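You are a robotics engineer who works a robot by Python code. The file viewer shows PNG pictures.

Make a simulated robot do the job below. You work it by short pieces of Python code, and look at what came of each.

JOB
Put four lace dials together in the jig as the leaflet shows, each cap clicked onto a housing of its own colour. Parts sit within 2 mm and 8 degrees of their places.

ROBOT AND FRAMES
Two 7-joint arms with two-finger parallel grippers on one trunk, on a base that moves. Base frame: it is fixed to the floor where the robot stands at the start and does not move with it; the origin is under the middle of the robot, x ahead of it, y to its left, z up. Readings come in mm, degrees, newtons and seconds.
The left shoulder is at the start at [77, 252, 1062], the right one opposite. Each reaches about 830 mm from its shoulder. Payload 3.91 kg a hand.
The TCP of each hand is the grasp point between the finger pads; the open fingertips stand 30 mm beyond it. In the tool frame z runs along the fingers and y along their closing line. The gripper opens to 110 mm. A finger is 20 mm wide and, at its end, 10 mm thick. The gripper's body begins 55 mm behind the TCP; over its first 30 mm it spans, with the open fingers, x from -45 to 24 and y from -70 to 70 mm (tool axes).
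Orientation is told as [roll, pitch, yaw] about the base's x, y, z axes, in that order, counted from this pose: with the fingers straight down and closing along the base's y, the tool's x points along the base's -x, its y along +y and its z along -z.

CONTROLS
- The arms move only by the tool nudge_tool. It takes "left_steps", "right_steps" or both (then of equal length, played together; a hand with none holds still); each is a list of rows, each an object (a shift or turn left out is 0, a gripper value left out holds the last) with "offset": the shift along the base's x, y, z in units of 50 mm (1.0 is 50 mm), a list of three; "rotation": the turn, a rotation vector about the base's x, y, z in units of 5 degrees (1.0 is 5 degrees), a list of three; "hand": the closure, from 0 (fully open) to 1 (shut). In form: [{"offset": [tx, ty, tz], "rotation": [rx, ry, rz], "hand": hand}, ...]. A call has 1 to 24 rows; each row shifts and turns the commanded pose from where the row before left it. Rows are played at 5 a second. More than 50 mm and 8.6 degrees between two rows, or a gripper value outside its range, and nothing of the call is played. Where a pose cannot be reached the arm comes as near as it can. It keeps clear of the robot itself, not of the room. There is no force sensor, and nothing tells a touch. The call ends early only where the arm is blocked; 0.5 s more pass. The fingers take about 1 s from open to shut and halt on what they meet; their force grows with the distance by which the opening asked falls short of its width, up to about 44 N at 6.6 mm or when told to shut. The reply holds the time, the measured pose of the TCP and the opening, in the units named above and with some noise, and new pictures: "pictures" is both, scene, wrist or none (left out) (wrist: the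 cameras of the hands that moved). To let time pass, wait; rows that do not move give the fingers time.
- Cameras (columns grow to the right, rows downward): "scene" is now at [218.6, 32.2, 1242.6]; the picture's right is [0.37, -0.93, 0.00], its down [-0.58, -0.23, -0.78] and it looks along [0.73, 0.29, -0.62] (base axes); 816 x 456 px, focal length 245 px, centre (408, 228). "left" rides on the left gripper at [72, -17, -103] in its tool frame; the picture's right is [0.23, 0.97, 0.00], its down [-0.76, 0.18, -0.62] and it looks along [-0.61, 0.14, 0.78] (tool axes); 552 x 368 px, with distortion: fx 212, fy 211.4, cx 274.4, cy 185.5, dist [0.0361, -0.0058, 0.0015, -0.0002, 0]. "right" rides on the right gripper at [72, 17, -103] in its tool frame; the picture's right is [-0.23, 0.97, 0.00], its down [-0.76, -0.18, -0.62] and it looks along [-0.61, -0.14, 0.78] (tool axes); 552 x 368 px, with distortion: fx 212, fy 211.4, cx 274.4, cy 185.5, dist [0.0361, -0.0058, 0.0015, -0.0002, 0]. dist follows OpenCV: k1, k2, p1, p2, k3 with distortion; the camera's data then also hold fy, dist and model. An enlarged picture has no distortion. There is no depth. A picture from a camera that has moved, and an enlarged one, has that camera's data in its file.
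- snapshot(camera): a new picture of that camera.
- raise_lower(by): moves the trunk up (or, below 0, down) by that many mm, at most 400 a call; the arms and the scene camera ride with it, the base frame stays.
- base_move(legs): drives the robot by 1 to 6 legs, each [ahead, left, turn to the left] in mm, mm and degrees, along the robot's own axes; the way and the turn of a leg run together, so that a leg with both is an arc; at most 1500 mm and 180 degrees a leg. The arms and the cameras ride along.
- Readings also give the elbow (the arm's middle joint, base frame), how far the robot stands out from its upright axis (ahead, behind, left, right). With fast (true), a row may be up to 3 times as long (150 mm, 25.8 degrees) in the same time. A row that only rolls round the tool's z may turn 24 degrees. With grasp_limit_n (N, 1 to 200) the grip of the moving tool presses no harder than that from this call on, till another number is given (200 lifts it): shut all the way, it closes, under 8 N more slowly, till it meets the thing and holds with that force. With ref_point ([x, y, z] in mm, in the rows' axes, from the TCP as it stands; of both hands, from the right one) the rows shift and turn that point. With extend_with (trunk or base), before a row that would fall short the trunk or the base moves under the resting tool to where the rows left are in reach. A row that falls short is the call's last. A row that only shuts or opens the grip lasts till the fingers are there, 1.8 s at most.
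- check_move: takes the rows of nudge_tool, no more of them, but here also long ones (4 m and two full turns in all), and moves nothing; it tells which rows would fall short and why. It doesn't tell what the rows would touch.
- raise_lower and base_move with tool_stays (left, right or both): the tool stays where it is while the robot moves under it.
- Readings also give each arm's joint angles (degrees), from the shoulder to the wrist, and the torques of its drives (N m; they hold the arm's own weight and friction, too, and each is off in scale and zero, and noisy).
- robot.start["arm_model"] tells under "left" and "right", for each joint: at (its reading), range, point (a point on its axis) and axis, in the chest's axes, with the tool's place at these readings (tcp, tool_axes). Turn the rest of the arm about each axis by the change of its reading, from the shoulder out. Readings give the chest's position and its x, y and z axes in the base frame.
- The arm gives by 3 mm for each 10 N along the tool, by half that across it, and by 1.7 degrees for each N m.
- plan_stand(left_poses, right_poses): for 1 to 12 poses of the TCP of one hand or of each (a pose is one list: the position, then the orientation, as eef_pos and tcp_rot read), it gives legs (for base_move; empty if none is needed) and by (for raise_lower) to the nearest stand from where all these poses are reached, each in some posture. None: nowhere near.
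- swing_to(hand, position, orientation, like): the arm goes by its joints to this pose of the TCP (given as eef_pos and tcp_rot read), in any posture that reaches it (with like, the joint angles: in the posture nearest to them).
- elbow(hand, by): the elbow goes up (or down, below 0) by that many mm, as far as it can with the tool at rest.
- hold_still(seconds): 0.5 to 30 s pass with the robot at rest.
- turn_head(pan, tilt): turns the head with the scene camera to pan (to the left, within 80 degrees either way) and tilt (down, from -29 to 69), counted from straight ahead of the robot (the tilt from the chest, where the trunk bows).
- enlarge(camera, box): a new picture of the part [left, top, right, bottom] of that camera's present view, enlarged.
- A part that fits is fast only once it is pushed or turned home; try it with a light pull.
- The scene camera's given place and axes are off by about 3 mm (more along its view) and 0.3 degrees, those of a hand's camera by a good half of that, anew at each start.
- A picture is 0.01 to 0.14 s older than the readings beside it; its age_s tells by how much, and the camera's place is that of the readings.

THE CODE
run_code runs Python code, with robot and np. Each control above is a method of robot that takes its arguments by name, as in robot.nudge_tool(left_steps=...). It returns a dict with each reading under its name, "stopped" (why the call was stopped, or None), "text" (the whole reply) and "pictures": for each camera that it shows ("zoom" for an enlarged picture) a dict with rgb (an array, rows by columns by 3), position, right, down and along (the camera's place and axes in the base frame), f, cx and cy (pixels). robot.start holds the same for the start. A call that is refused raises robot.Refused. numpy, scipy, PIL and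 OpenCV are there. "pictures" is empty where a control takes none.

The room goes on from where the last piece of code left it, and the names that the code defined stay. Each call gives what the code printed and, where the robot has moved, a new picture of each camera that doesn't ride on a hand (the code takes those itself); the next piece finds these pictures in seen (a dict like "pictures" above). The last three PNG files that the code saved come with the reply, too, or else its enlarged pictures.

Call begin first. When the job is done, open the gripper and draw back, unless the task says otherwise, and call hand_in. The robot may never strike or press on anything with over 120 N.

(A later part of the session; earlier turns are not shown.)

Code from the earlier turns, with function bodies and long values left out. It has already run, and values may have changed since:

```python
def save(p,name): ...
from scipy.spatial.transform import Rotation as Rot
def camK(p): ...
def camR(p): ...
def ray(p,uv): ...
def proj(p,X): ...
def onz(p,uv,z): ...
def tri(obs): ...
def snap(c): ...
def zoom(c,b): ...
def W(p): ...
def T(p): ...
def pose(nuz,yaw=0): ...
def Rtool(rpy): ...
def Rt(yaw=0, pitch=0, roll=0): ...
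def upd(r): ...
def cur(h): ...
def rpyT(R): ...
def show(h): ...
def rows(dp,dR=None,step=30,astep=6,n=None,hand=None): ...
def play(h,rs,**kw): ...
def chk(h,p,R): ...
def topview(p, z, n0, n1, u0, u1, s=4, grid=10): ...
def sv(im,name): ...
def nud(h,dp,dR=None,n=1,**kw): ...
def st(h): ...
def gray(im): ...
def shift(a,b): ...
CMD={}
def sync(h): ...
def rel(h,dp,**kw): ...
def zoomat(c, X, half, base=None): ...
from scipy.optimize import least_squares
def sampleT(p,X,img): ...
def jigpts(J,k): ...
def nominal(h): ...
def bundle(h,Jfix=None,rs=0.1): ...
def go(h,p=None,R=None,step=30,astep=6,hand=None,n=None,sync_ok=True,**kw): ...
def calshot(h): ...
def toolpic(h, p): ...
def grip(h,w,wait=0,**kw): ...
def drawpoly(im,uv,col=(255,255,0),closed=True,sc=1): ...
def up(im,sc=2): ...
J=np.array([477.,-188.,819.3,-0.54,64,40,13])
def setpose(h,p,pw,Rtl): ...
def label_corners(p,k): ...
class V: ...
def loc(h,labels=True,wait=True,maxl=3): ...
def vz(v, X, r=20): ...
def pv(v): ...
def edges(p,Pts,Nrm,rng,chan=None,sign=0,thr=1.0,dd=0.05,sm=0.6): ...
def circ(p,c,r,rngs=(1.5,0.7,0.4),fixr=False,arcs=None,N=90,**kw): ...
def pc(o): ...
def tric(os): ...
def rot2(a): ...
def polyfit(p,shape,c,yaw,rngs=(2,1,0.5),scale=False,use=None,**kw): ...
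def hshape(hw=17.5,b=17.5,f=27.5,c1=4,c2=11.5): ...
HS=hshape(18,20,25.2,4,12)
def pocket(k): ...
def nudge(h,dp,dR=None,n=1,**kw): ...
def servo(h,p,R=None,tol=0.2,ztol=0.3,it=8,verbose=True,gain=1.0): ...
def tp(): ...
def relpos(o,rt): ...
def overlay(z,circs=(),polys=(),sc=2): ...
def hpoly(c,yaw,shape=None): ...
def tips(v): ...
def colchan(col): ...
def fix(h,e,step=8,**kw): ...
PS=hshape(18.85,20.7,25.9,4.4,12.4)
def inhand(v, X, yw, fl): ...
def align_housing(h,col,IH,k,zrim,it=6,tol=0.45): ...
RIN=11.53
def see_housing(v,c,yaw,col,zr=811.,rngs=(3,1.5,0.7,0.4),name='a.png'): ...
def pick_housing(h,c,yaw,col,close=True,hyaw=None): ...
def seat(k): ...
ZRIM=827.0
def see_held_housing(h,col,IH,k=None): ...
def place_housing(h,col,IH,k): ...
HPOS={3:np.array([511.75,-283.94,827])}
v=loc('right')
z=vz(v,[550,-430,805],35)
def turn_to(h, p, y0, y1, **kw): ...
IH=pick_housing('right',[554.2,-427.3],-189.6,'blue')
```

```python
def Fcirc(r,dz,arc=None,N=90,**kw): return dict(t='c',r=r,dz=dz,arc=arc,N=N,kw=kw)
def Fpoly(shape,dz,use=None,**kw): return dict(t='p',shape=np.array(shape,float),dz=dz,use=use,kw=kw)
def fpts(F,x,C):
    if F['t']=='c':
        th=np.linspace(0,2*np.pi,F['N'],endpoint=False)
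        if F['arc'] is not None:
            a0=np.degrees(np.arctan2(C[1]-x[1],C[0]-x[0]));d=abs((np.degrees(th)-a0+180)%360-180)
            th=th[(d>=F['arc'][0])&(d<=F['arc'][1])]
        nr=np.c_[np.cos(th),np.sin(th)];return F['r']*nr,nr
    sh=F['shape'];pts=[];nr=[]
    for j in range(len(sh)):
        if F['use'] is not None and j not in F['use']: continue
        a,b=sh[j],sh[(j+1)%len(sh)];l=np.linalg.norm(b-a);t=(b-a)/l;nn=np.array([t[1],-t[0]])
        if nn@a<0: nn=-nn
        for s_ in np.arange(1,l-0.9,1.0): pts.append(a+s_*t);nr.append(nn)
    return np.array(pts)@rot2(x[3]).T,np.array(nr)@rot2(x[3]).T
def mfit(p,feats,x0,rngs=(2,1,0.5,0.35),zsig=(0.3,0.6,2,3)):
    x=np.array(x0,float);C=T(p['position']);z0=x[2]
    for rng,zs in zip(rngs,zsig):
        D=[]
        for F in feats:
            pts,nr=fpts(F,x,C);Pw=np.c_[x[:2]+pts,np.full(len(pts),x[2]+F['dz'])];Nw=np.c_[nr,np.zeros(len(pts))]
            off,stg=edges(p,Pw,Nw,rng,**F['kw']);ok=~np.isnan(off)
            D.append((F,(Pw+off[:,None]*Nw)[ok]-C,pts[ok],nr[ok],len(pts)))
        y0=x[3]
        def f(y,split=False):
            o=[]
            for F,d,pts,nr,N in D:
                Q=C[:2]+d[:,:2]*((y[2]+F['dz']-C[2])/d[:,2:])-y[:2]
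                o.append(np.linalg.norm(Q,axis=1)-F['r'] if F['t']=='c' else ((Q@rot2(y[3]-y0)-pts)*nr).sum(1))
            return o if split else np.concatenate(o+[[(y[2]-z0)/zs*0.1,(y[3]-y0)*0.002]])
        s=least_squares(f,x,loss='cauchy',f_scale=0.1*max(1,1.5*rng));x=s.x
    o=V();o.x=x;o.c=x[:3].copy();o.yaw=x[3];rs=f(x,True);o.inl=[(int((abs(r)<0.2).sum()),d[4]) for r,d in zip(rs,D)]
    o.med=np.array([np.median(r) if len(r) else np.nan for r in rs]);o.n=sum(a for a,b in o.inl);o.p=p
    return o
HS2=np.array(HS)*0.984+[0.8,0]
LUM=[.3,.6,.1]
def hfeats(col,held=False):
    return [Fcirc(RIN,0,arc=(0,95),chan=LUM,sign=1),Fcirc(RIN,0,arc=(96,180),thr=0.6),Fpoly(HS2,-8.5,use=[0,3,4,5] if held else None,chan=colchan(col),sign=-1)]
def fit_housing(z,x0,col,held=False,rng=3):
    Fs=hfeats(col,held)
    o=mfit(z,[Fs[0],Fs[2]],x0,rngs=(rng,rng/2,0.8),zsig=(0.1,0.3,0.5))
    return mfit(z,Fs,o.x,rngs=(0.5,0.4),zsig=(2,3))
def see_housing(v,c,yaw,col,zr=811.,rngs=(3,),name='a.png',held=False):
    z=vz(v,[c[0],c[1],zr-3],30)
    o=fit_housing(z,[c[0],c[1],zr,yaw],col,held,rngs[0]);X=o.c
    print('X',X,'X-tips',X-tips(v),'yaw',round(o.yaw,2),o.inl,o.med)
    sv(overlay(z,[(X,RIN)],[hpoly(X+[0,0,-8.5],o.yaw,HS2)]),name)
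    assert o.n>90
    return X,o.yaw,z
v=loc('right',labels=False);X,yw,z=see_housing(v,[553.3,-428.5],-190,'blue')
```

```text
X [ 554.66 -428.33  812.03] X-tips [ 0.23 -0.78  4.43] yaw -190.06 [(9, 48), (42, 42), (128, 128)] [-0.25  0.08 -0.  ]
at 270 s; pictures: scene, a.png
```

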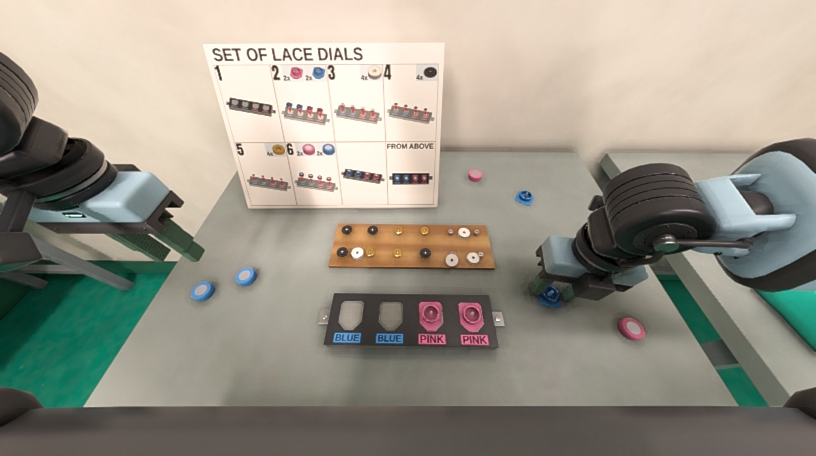

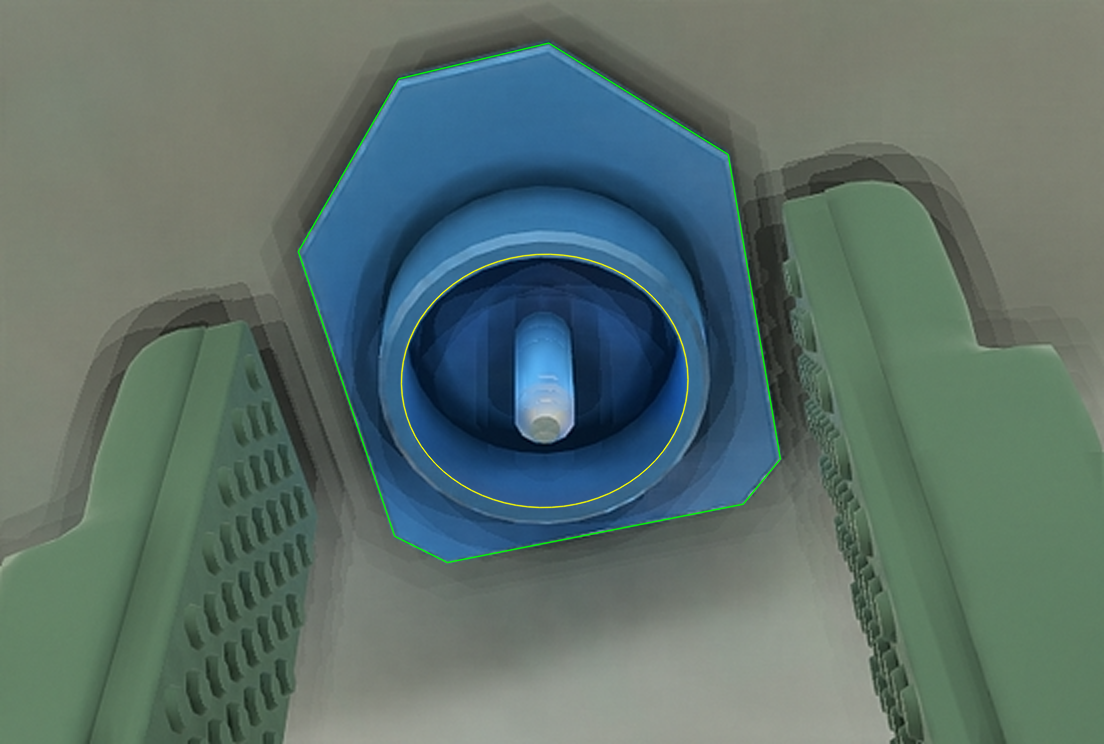

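```python
HS3=np.array(HS)+[1.1,0]
def hfeats(col,held=False):
    return [Fcirc(RIN,0,arc=(0,95),chan=LUM,sign=1),Fcirc(RIN,0,arc=(96,180),thr=0.6),Fpoly(HS3,-9.7,use=[0,3,4,5] if held else None,chan=colchan(col),sign=-1)]
def grasp_housing(h,X,yw,col):
    for i in range(5):
        v=loc(h,labels=False);X,yw,z=see_housing(v,X,yw,col);e=X-tips(v)+[0,0,-5.3]
        if abs(e[:2]).max()<0.7+.1*i and abs(e[2])<0.7+.1*i: break
        fix(h,e*0.8)
    else: raise Exception('no convergence')
    w=grip(h,0,wait=2,grasp_limit_n=20);print('width',w)
    fix(h,[0,0,12]);fix(h,[0,0,38],step=15)
    d=X-tips(v);v=loc(h,labels=False);X,yw,z=see_housing(v,tips(v)+d,yw,col,zr=tips(v)[2]+d[2],rngs=(1.5,),held=True)
    CMD[h]=[v.p.copy(),v.R.copy()]
    IH=inhand(v,X,yw,None);IH['yaw']=(IH['yaw']+180)%360-180
    return IH
def pick_housing(h,c,yaw,col):
    v=loc(h,labels=False);X,yw,z=see_housing(v,c,yaw,col)
    e=X-tips(v)+[0,0,-5.3]
    nudge(h,[e[0],e[1],0],Rt(yw)@v.R.T,n=3)
    v=loc(h,labels=False);X,yw,z=see_housing(v,X,yw,col);e=X-tips(v)+[0,0,-5.3]
    fix(h,[e[0],e[1],0]);fix(h,[0,0,e[2]+2])
    return grasp_housing(h,X,yw,col)
IH=grasp_housing('right',X,yw,'blue');print(IH)
```

```text
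X [ 553.9  -427.97  810.98] X-tips [-0.53 -0.42  3.38] yaw -190.08 [(44, 48), (42, 42), (134, 134)] [ 0.04  0.   -0.01]
X [ 553.42 -427.57  810.69] X-tips [ 0.49 -0.41  4.36] yaw -189.99 [(42, 48), (42, 42), (134, 134)] [ 0.02  0.01 -0.  ]
X [ 552.83 -427.82  811.6 ] X-tips [0.47 0.63 5.39] yaw -190.13 [(42, 48), (42, 42), (134, 134)] [ 0.02  0.01 -0.  ]
width 26.2
X [ 551.38 -428.91  862.01] X-tips [ 0.6  -0.08  5.79] yaw -190.17 [(36, 48), (41, 42), (69, 70)] [-0.02 -0.01  0.01]
{'rim': array([ 0.61, -0.02, 24.22]), 'yaw': np.float64(-0.12740291895829614)}
at 277 s; pictures: scene, a.png
```

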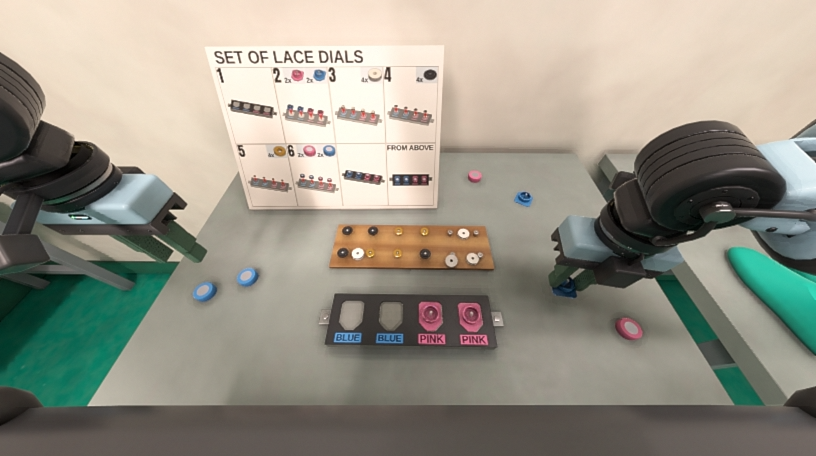

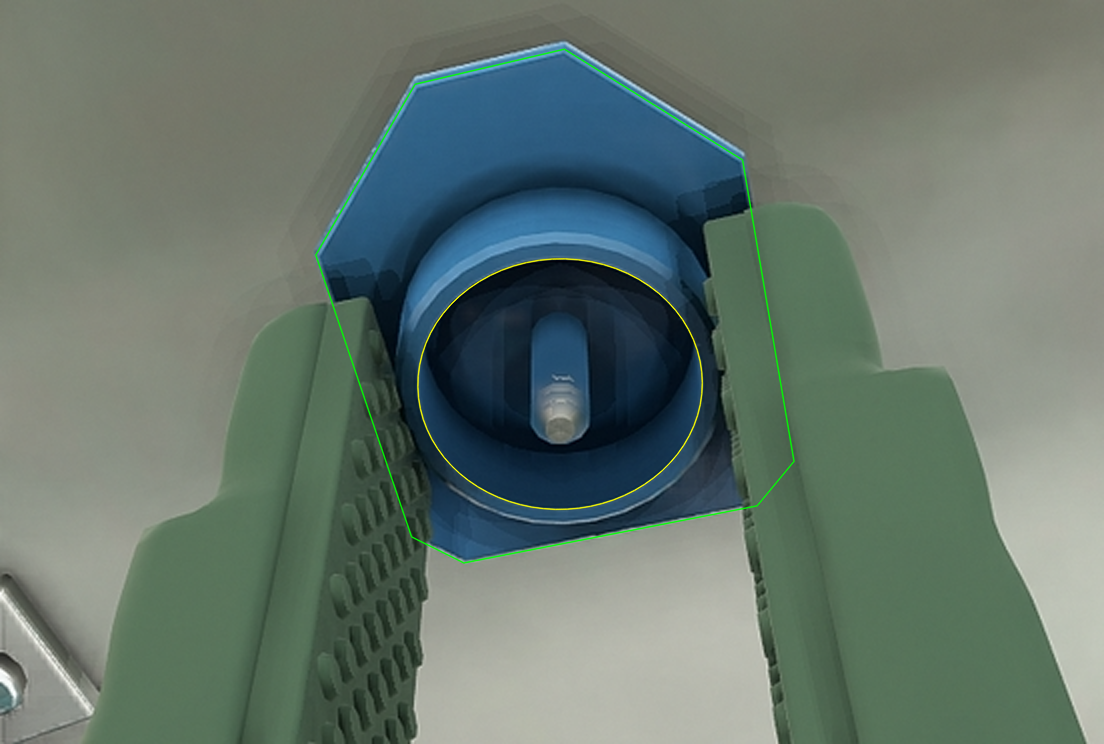

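```python
def see_held_housing(h,col,IH,k=None):
    v=loc(h);X0=v.p+v.RTl@IH['rim'];y0=rpyT(v.R)[2]+IH['yaw']
    z=vz(v,X0+[0,0,-5],32)
    o=fit_housing(z,[*X0,y0],col,True,1.2);X=o.c
    sv(overlay(z,[(X,RIN)],[hpoly(X+[0,0,-8.5],o.yaw,HS2),hpoly(pocket(k),J[3],PS)]),'a.png')
    print('rim',X,'err',seat(k)[:2]-X[:2],o.inl,'inhand',v.RTl.T@(X-v.p),'yaw',round(o.yaw,2),'tcp',v.p,rpyT(v.R),v.nl,'cmd-true z %.2f'%(CMD[h][0]-v.p)[2])
    assert o.n>70 and v.nl>0
    return v,X,o
turn_to('right',[545,-400,895],-190,0)
HPOS[0]=place_housing('right','blue',IH,0)
```

```text
go: off by [ 1.55  0.09 -3.8 ] 0.34 None []
rim [514.24 -92.43 842.47] err [-0.18  0.2 ] [(36, 47), (42, 42), (69, 70)] inhand [ 0.6   0.   24.18] yaw -0.35 tcp [514.86 -92.5  866.65] [ 0.15  0.05 -0.09] 3 cmd-true z -1.65
rim [515.3  -92.47 832.  ] err [-1.25  0.24] [(36, 47), (41, 42), (69, 70)] inhand [ 0.48 -0.03 24.37] yaw -0.3 tcp [515.81 -92.5  856.37] [ 0.12  0.07 -0.09] 3 cmd-true z -1.84
rim [514.22 -92.46 832.03] err [-0.17  0.23] [(36, 47), (41, 42), (69, 70)] inhand [ 0.49 -0.02 24.33] yaw -0.29 tcp [514.74 -92.49 856.36] [ 0.11  0.05 -0.08] 3 cmd-true z -1.83
rim [514.25 -92.45 830.85] err [-0.2   0.21] [(36, 47), (41, 42), (69, 70)] inhand [ 0.44 -0.03 24.44] yaw -0.31 tcp [514.76 -92.47 855.29] [ 0.13  0.16 -0.09] 3 cmd-true z -2.26
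rim [514.29 -93.27 829.74] err [-0.23  1.04] [(36, 47), (41, 42), (69, 70)] inhand [ 0.43 -0.03 24.43] yaw -0.22 tcp [514.73 -93.3  854.17] [ 0.14  0.02 -0.11] 3 cmd-true z -2.65
rim [514.42 -92.31 827.32] err [-0.36  0.08] [(36, 47), (41, 42), (69, 70)] inhand [ 0.25 -0.08 24.75] yaw -0.2 tcp [514.7  -92.28 852.07] [ 0.12  0.08 -0.08] 3 cmd-true z -2.04
X [514.61 -92.16 826.37] X-tips [  1.07   0.67 -16.37] yaw -0.03 [(47, 47), (42, 42), (134, 134)] [ 0.08  0.02 -0.01]
seated err [0.56 0.07 7.07] -0.0342923806605376
at 295 s; pictures: scene, a.png
```

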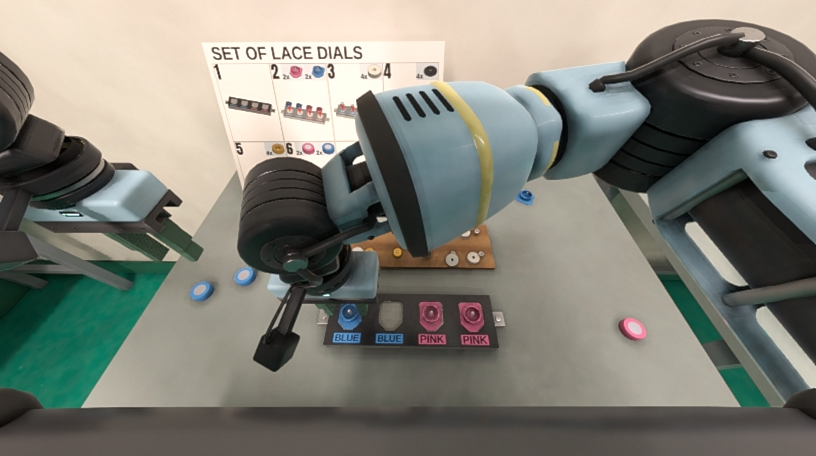

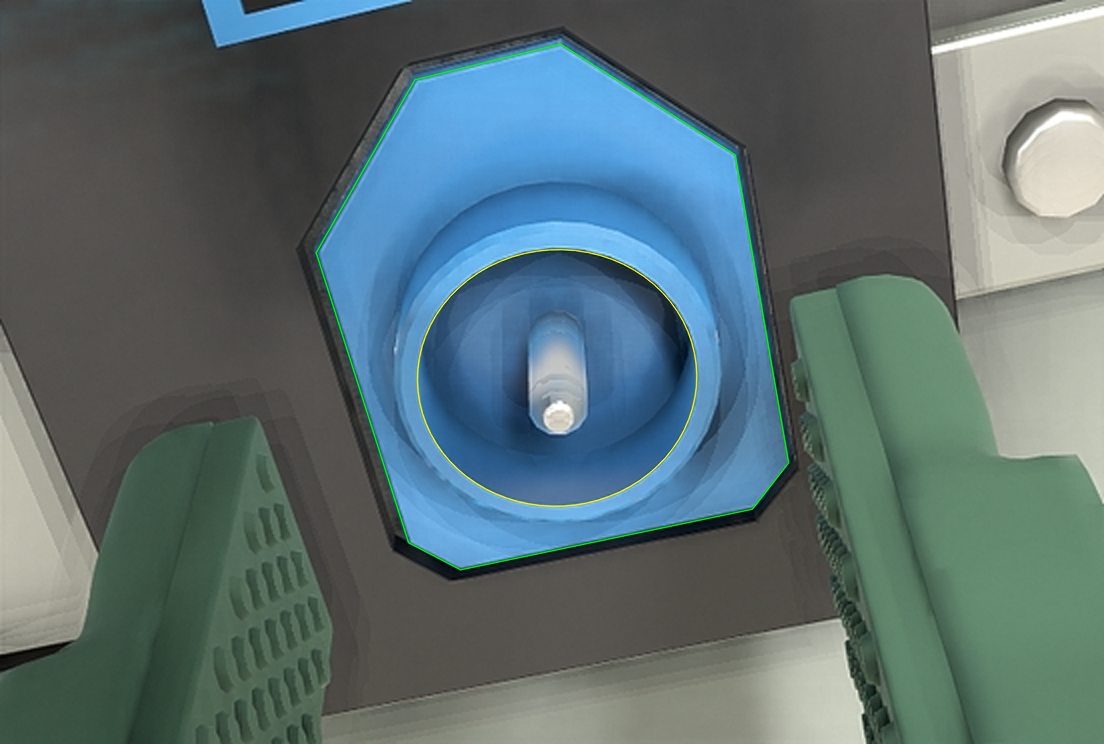

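```python
grip('right',42)
go('right',[514,-92,905]);go('right',[600,-430,905],Rt(0));go('right',[787,-453,895]);go('right',[787,-453,870]);show('right')
v=loc('right',labels=False);pv(v);z=vz(v,[787,-453,805],40);sv(topview(z,811,745,830,-495,-410,s=8),'a.png')
```

```text
right pos [ 787.12 -454.29  872.2 ] rpy [ 0.1  0.1 -0.1] w 41.8 q [128.0, 39.5, -98.2, 78.9, -84.8, 86.1, -140.5] stop None
right true [ 786.89 -452.6   872.08] rpy [ 0.13  0.03 -0.07] read [ 786.89 -452.6   872.08] cmd [ 787. -453.  870.] nl 0 None
at 302 s; pictures: scene, a.png
```

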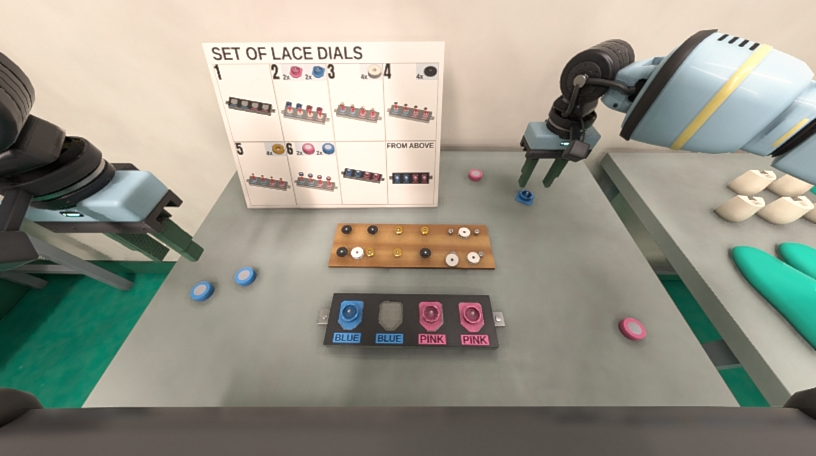

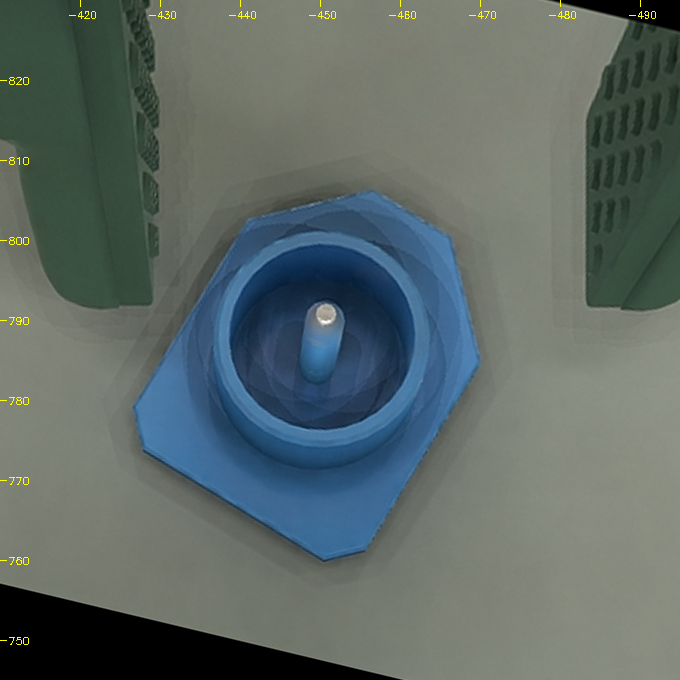

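```python
go('right',[787.5,-450,885]);turn_to('right',[787.5,-450,885],0,-211.2);show('right')
go('right',[787.5,-450,868]);
IH=pick_housing('right',[787.8,-450.2],-211.2,'blue');print(IH);show('right')
```

```text
right pos [ 788.14 -451.67  887.4 ] rpy [ -0.1  -0.2 148.8] w 41.8 q [132.9, 38.3, -104.6, 78.1, -80.0, 83.9, 70.0] stop None
X [ 787.16 -451.05  810.02] X-tips [ -1.38  -0.51 -27.7 ] yaw -211.58 [(48, 48), (42, 42), (134, 134)] [0.05 0.   0.  ]
X [ 786.25 -450.9   811.46] X-tips [  0.57   0.72 -28.97] yaw -211.7 [(47, 47), (42, 42), (134, 134)] [ 0.05 -0.   -0.  ]
X [ 787.16 -451.69  810.74] X-tips [-0.72  0.1   2.79] yaw -211.66 [(48, 48), (42, 42), (134, 134)] [ 0.04 -0.01 -0.01]
X [ 786.23 -452.39  809.94] X-tips [0.76 0.03 5.59] yaw -211.65 [(47, 47), (42, 42), (134, 134)] [ 0.06 -0.   -0.01]
width 25.8
X [ 787.46 -449.46  860.96] X-tips [ 0.73 -0.4   5.93] yaw -211.62 [(37, 47), (42, 42), (69, 70)] [-0.01 -0.02  0.01]
{'rim': array([ 0.84, -0.01, 24.07]), 'yaw': np.float64(0.1486835154153141)}
right pos [ 787.44 -448.98  885.3 ] rpy [  0.3   0.1 148.2] w 25.8 q [132.7, 37.8, -105.0, 78.2, -80.3, 83.7, 70.9] stop None
at 320 s; pictures: scene, a.png
```

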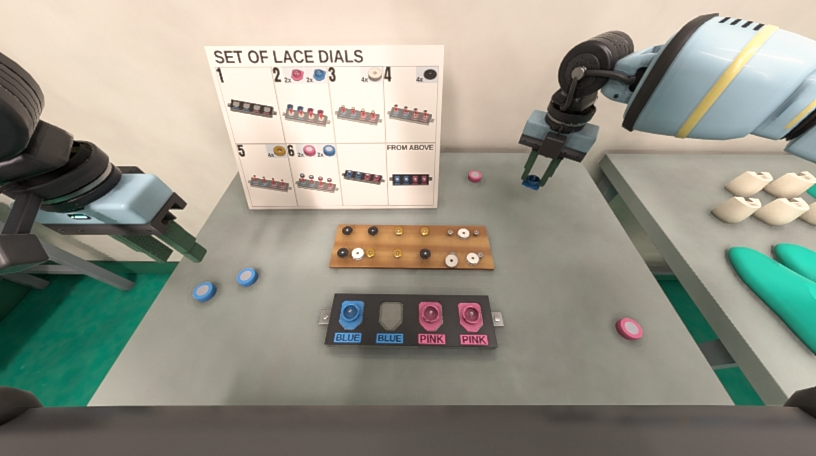

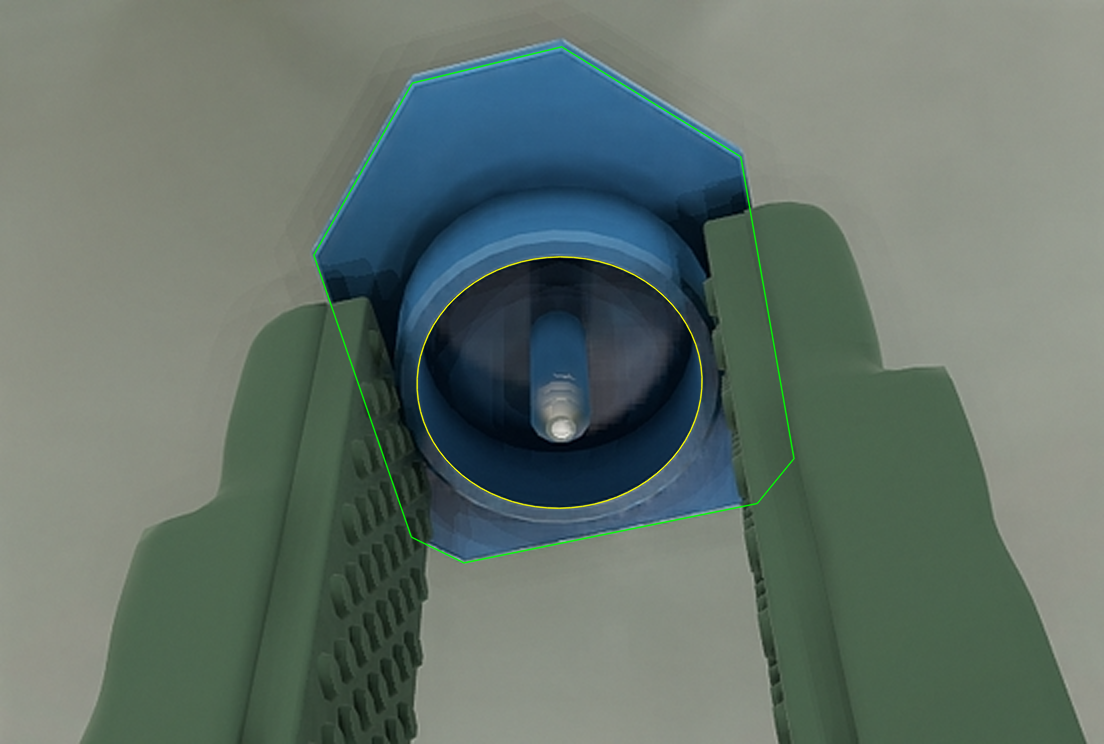

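```python
turn_to('right',[600,-420,900],-211.7,0)
HPOS[1]=place_housing('right','blue',IH,1)
```

```text
rim [ 511.71 -157.03  840.7 ] err [1.74 0.8 ] [(36, 47), (41, 42), (69, 70)] inhand [ 0.86 -0.   24.01] yaw -0.14 tcp [ 512.61 -157.03  864.71] [-0.01  0.09 -0.4 ] 3 cmd-true z 0.29
rim [ 515.05 -157.1   832.12] err [-1.6   0.87] [(36, 47), (41, 42), (69, 70)] inhand [ 0.68 -0.06 24.28] yaw -0.55 tcp [ 515.79 -157.08  856.39] [ 0.04  0.11 -0.89] 3 cmd-true z -0.09
rim [ 514.01 -156.07  832.17] err [-0.56 -0.16] [(36, 47), (41, 42), (69, 70)] inhand [ 0.7  -0.05 24.25] yaw -0.59 tcp [ 514.76 -156.05  856.41] [ 0.04  0.11 -0.9 ] 3 cmd-true z -0.19
rim [ 514.03 -156.07  831.14] err [-0.58 -0.16] [(36, 47), (41, 42), (69, 70)] inhand [ 0.66 -0.06 24.29] yaw -0.52 tcp [ 514.7  -156.03  855.42] [ 0.02  0.03 -0.9 ] 3 cmd-true z -0.70
rim [ 513.85 -155.71  829.34] err [-0.4  -0.52] [(31, 47), (42, 42), (69, 70)] inhand [ 0.6  -0.08 24.28] yaw -0.62 tcp [ 514.48 -155.66  853.61] [ 0.04  0.07 -0.9 ] 3 cmd-true z -0.39
rim [ 513.9  -156.09  828.51] err [-0.45 -0.14] [(3, 48), (3, 42), (60, 70)] inhand [ 0.65 -0.12 23.35] yaw -0.46 tcp [ 514.66 -155.97  851.85] [-0.02  0.26 -0.87] 3 cmd-true z -0.13
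Traceback (most recent call last):
  File "code46", line 3, in <module>
    HPOS[1]=place_housing('right','blue',IH,1)
            ~~~~~~~~~~~~~^^^^^^^^^^^^^^^^^^^^^
  File "code38", line 25, in place_housing
    nudge(h,[e[0],e[1],-1.5]);v,X,f=see_held_housing(h,col,IH,k)
                                    ~~~~~~~~~~~~~~~~^^^^^^^^^^^^
  File "code43", line 8, in see_held_housing
    assert o.n>70 and v.nl>0
           ^^^^^^^^^^^^^^^^^
AssertionError
at 336 s; pictures: scene, a.png
```

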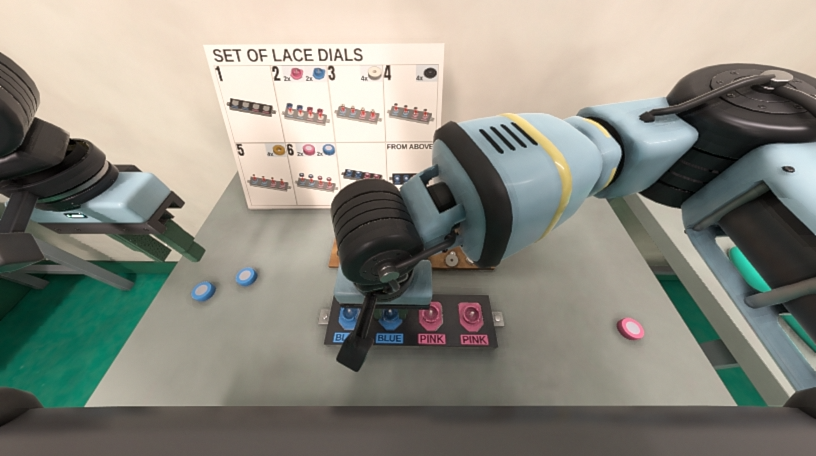

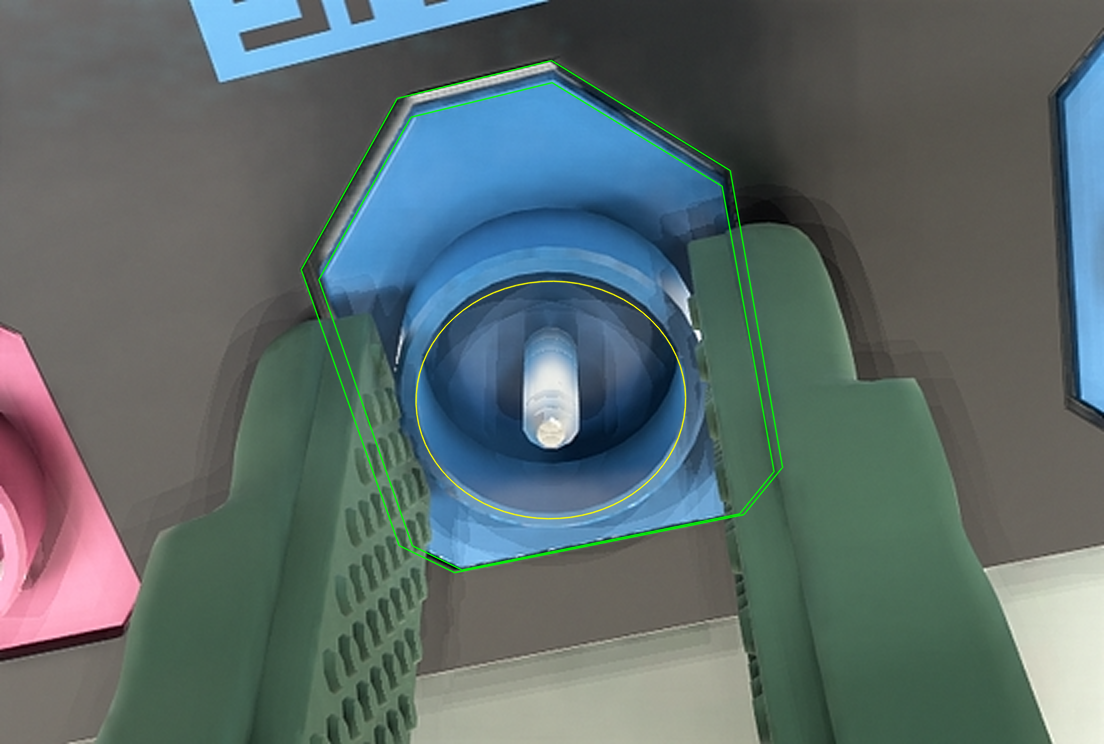

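```python
nudge('right',[-1.0,0,0]);v=loc('right');pv(v)
nudge('right',[-0.0,0,-1.5]);v=loc('right');pv(v)
X0=v.p+v.RTl@IH['rim'];z=vz(v,X0+[0,0,-5],32)
sv(overlay(z,[([X0[0],X0[1],827],RIN)],[hpoly(pocket(1),J[3],PS)]),'a.png')
```

```text
right true [ 514.66 -155.99  851.49] rpy [ 0.01  0.11 -0.91] read [ 515.   -155.42  850.99] cmd [ 513.07 -154.82  851.72] nl 3 0.018011098943215505
right true [ 514.69 -156.    851.21] rpy [ 0.06  0.07 -0.89] read [ 514.91 -154.92  850.8 ] cmd [ 513.07 -154.82  850.22] nl 3 0.02163995106489569
at 338 s; pictures: scene, a.png
```

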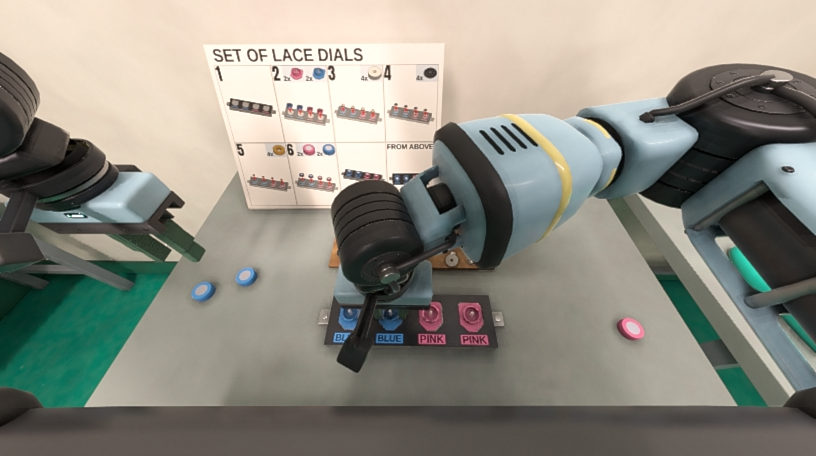

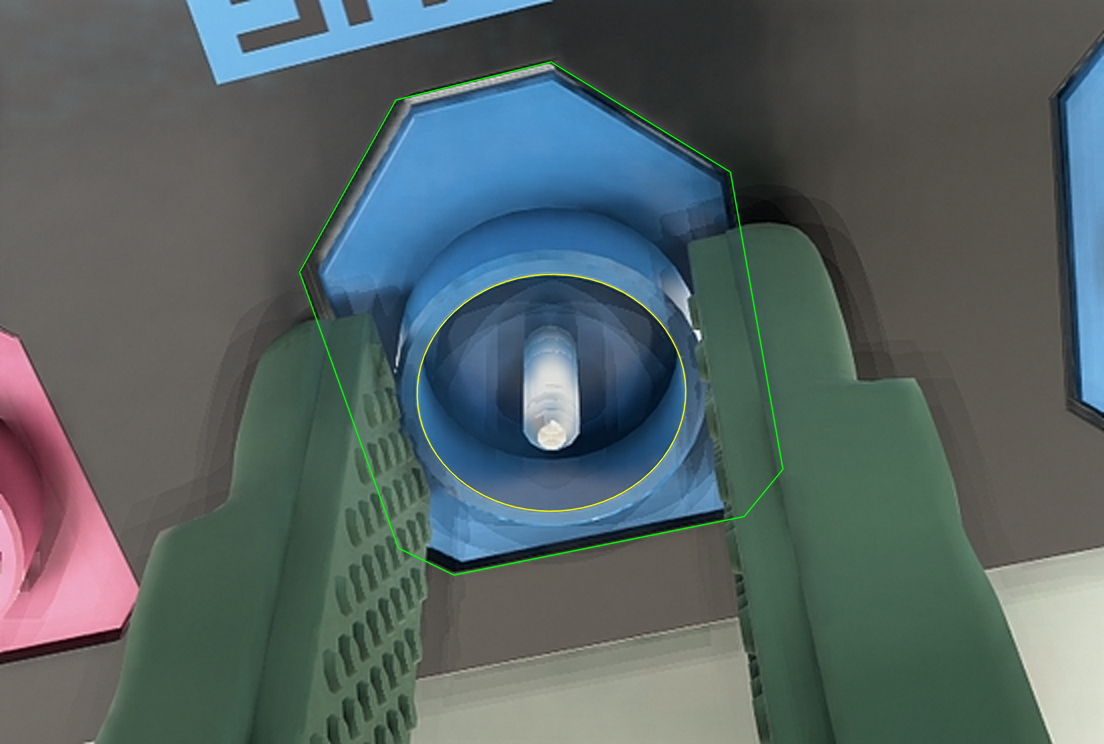

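```python
grip('right',38);fix('right',[0,0,22]);grip('right',60)
COL=['blue','blue','pink','pink']
def see_seated(v,k):
    X=HPOS.get(k,np.r_[seat(k)[:2],ZRIM]);z=vz(v,[X[0],X[1],ZRIM-3],30)
    Fs=[Fcirc(RIN,0,arc=(0,95),chan=LUM,sign=1),Fcirc(RIN,0,arc=(96,180),thr=0.6),Fpoly(HS2,-8.5,chan=colchan(COL[k]),sign=-1)]
    o=mfit(z,[Fs[0]],[X[0],X[1],ZRIM,J[3]],rngs=(1.5,0.6),zsig=(.02,.02))
    o=mfit(z,Fs[:2],o.x,rngs=(0.5,0.4),zsig=(2,3))
    return o,z
ims=[];HPOS.pop(1,None)
for k in (0,1,2,3):
    go('right',[seat(k)[0]+12,seat(k)[1],878],Rt(0));v=loc('right');o,z=see_seated(v,k);print(k,o.c,o.c-seat(k),o.inl,v.nl)
    HPOS[k]=o.c;ims.append(overlay(z,[(o.c,RIN),(o.c+[0,0,6.4],1.2)],sc=1))
sv(np.vstack([np.hstack(ims[:2]),np.hstack(ims[2:])]),'a.png')
```

```text
0 [514.27 -92.02 826.98] [0.21 0.21 7.68] [(48, 48), (42, 42)] 3
1 [ 513.85 -156.01  827.09] [0.4  0.22 7.79] [(48, 48), (42, 42)] 3
2 [ 512.94 -219.65  827.07] [0.09 0.58 7.77] [(48, 48), (42, 42)] 3
3 [ 511.71 -283.93  827.09] [-0.53  0.3   7.79] [(48, 48), (42, 42)] 2
at 346 s; pictures: scene, a.png
```

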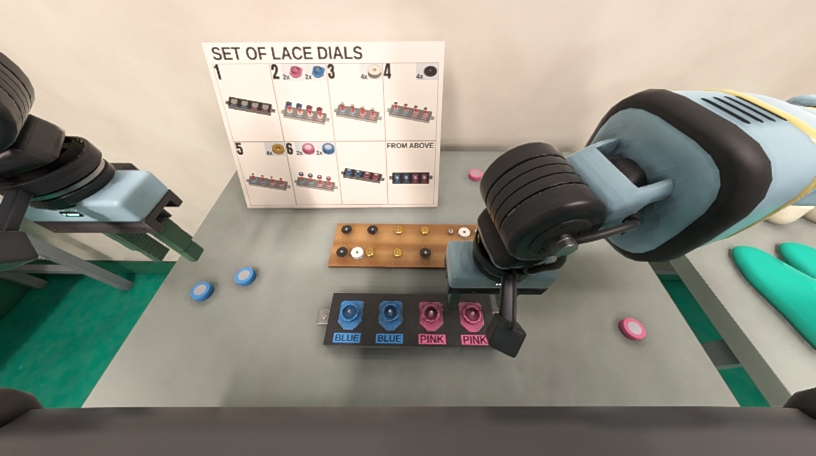

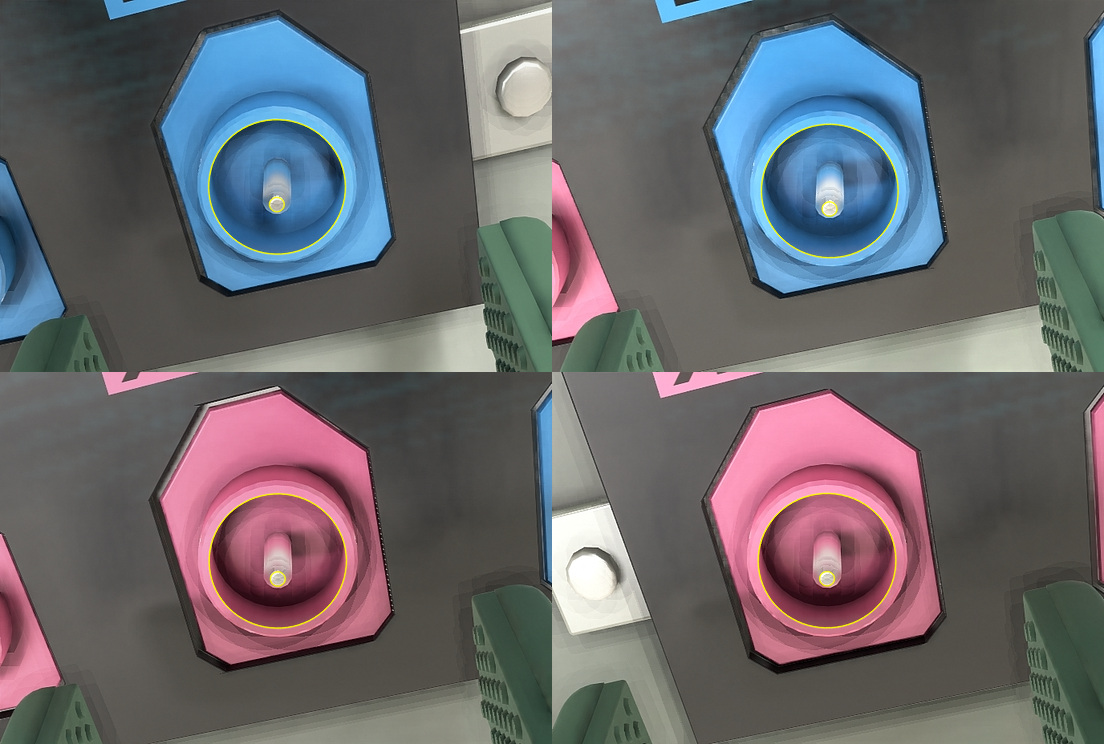

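```python
grip('right',110)
BV=[]
for p,y in [([540,-290,935],0),([580,-290,900],-80),([580,-260,900],70),([660,-290,890],0)]:
    go('right',p,Rt(y));v=loc('right');pv(v)
    zs=[vz(v,X,r) for X,r in (([622,-265,815],22),([625,-315,815],22),([680,-305,815],30))]
    BV.append((v,zs))
sv(np.vstack([np.hstack([z['rgb'] for z in zs]) for v,zs in BV[:2]]),'a.png')
sv(np.vstack([np.hstack([z['rgb'] for z in zs]) for v,zs in BV[2:]]),'b.png')
```

```text
right true [ 541.69 -290.92  933.98] rpy [-0.29  0.2  -0.09] read [ 542.06 -289.58  934.42] cmd [ 540. -290.  935.] nl 1 0.008431839363139603
right true [ 582.   -291.48  900.3 ] rpy [ -0.34  -0.07 -79.91] read [ 582.17 -291.48  900.61] cmd [ 580. -290.  900.] nl 1 0.022589587210314527
right true [ 580.76 -263.88  900.49] rpy [-0.3  -0.06 70.14] read [ 580.7  -262.56  900.02] cmd [ 580. -260.  900.] nl 1 0.018273981155895635
go: off by [ 2.3  -4.63  0.2 ] 0.33 None []
right true [ 662.6  -293.53  889.71] rpy [-0.16  0.2   0.09] read [ 662.6  -293.53  889.71] cmd [ 662.3  -294.63  890.2 ] nl 0 None
at 362 s; pictures: scene, a.png, b.png
```

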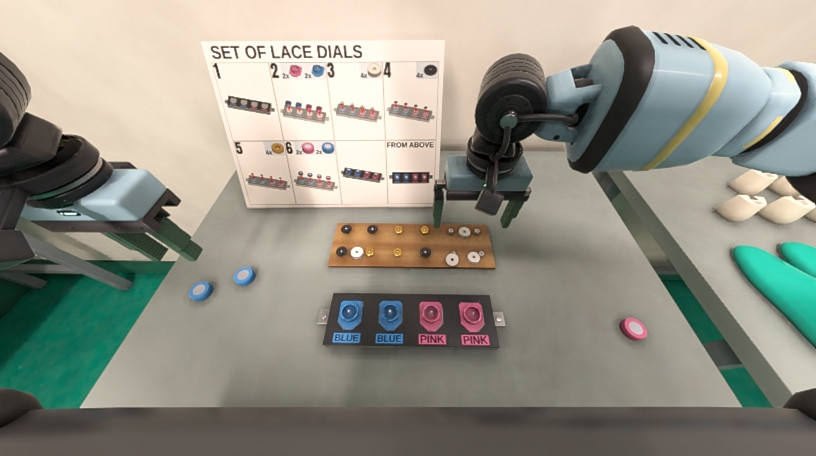

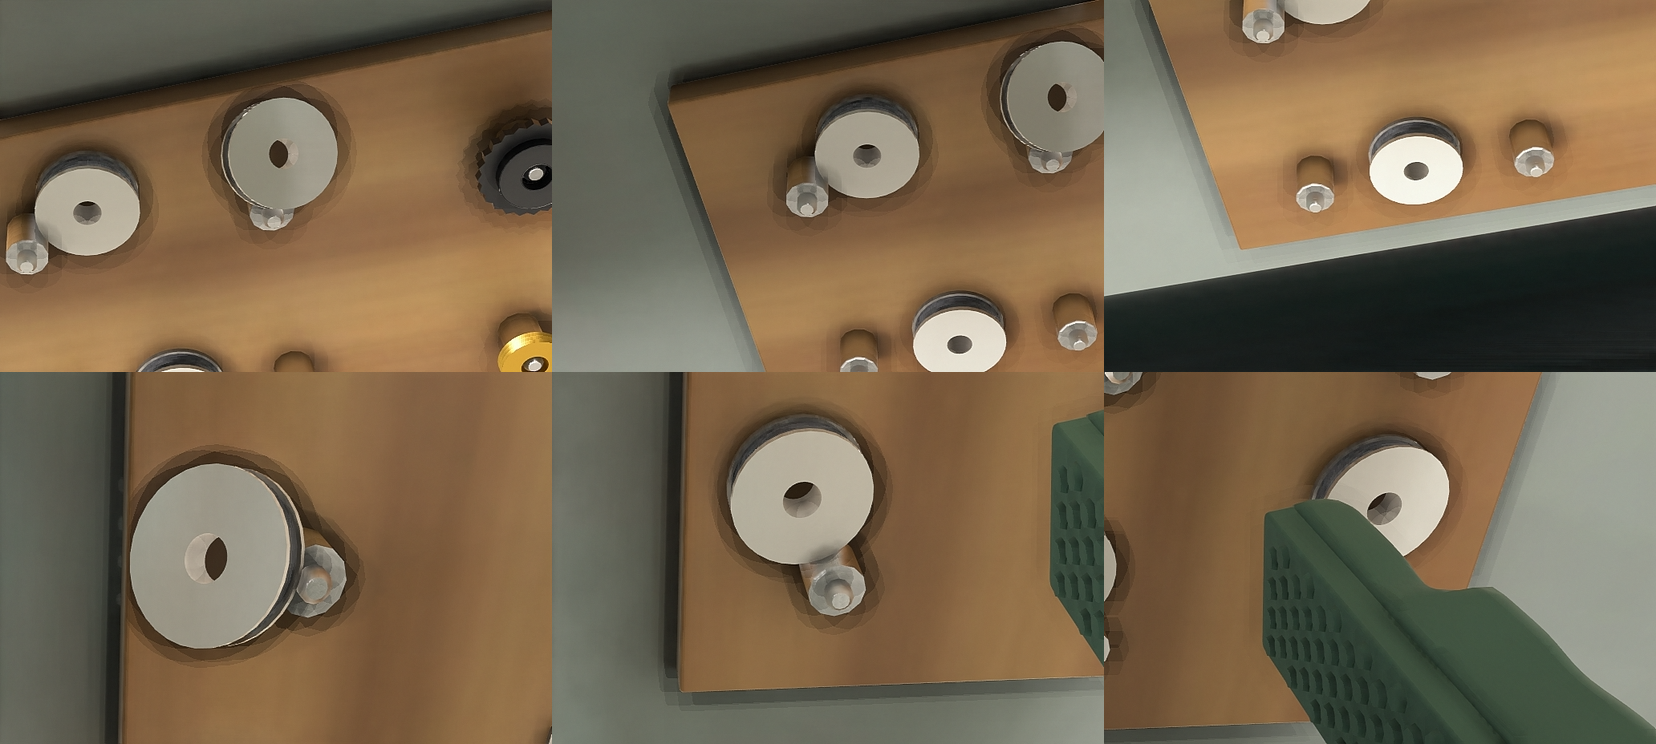

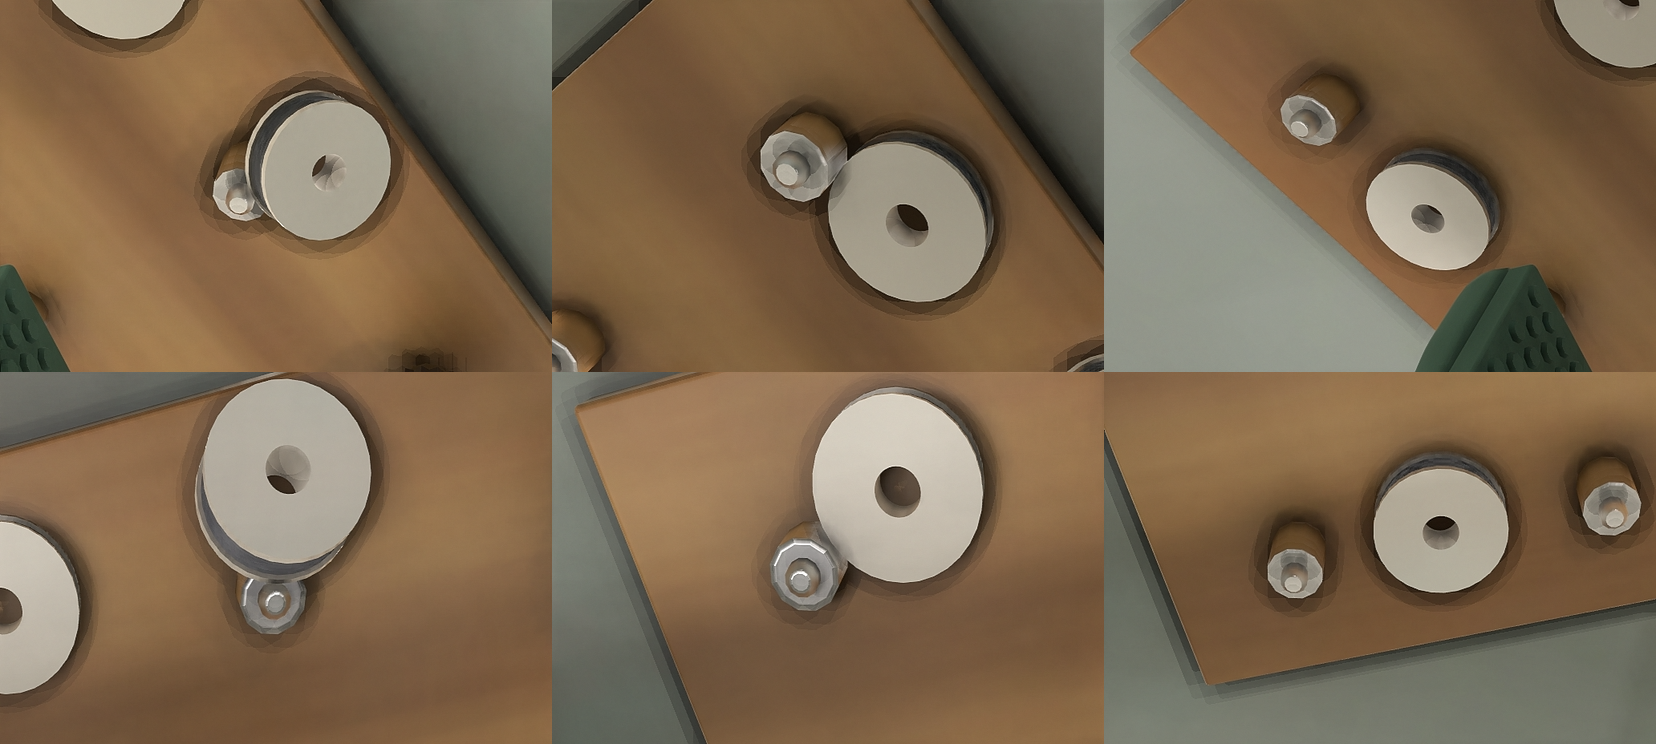

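```python
def tr(j,d): 
    X,e=tri([(BV[i][1][j],(x%552,y%372)) for i,(x,y) in d.items()]);return T(X),e
S3,e=tr(1,{0:(867,155),1:(802,499),2:(907,225),3:(898,492)});print('S3',S3,e)
S4,e=tr(2,{0:(1416,171),2:(1427,218),3:(1440,533)});print('S4',S4,e)
S2,e=tr(0,{0:(284,153),1:(206,558),2:(329,172),3:(288,469)});print('S2',S2,e)
print('peg3',tr(1,{0:(807,208),1:(841,600),2:(787,174),3:(801,580)}))
print('peg2',tr(0,{0:(272,224),1:(315,588),2:(238,205),3:(274,604)}))
print('peg4r',tr(2,{0:(1315,207),2:(1299,129),3:(1293,584)}),'peg4l',tr(2,{0:(1535,168),3:(1615,519)}))
print('board',tr(1,{0:(670,104),1:(681,690),3:(577,407)}),tr(2,{0:(1241,248),2:(1131,50),3:(1207,684)}))
os=[circ(zs[1],S3,10.5,chan=[0,0,1],sign=-1,rngs=(1,0.5)) for v,zs in BV];print([pc(o) for o in os],tric(os[:3]))
oh=[circ(zs[1],S3,2.7,chan=LUM,sign=1,rngs=(0.8,0.4),N=40) for v,zs in BV];print([pc(o) for o in oh],tric(oh[:3]))
c,_,_=tric(os[:3])
ims=[overlay(zs[1],[(c,10.5),(c-[0,0,6],10.5,(0,255,255)),(c,2.7),(c-[0,0,6],2.7,(0,255,255))]) for v,zs in BV[1:3]]
sv(np.vstack(ims),'a.png')
```

```text
S3 [ 619.9  -304.64  814.13] [0.29, 0.5, 0.2, 0.93]
S4 [ 679.18 -294.98  812.58] [0.45, 0.13, 0.58]
S2 [ 611.85 -263.03  818.97] [0.3, 0.42, 0.23, 0.87]
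peg3 (array([ 626.01, -319.14,  820.5 ]), [0.3, 0.55, 0.2, 0.9])
peg2 (array([ 626.31, -267.27,  821.44]), [0.6, 0.25, 0.16, 0.87])
peg4r (array([ 679.74, -319.83,  818.55]), [0.47, 0.21, 0.51]) peg4l (array([ 680.86, -267.08,  816.85]), [0.77, 0.77])
board (array([ 601.95, -342.99,  807.75]), [0.36, 0.46, 0.76]) (array([ 703.98, -345.3 ,  803.51]), [0.32, 0.13, 0.35])
['c [ 619.83 -304.97  814.13] r 11.00 n 86/90 rms 0.056', 'c [ 619.79 -305.24  814.13] r 11.04 n 81/90 rms 0.059', 'c [ 619.75 -304.89  814.13] r 11.15 n 85/90 rms 0.089', 'c [ 620.11 -303.82  814.13] r 11.03 n 88/90 rms 0.029'] (array([ 619.63, -304.96,  814.54]), array([10.98, 11.02, 11.13]), [0.07, 0.12, 0.05])
['c [ 619.84 -304.97  814.13] r 2.96 n 40/40 rms 0.021', 'c [ 619.8  -305.28  814.13] r 2.98 n 40/40 rms 0.013', 'c [ 619.93 -304.82  814.13] r 2.98 n 40/40 rms 0.012', 'c [ 620.13 -303.84  814.13] r 2.99 n 40/40 rms 0.011'] (array([ 619.64, -304.94,  814.66]), array([2.96, 2.98, 2.98]), [0.13, 0.1, 0.08])
at 362 s; pictures: a.png
```

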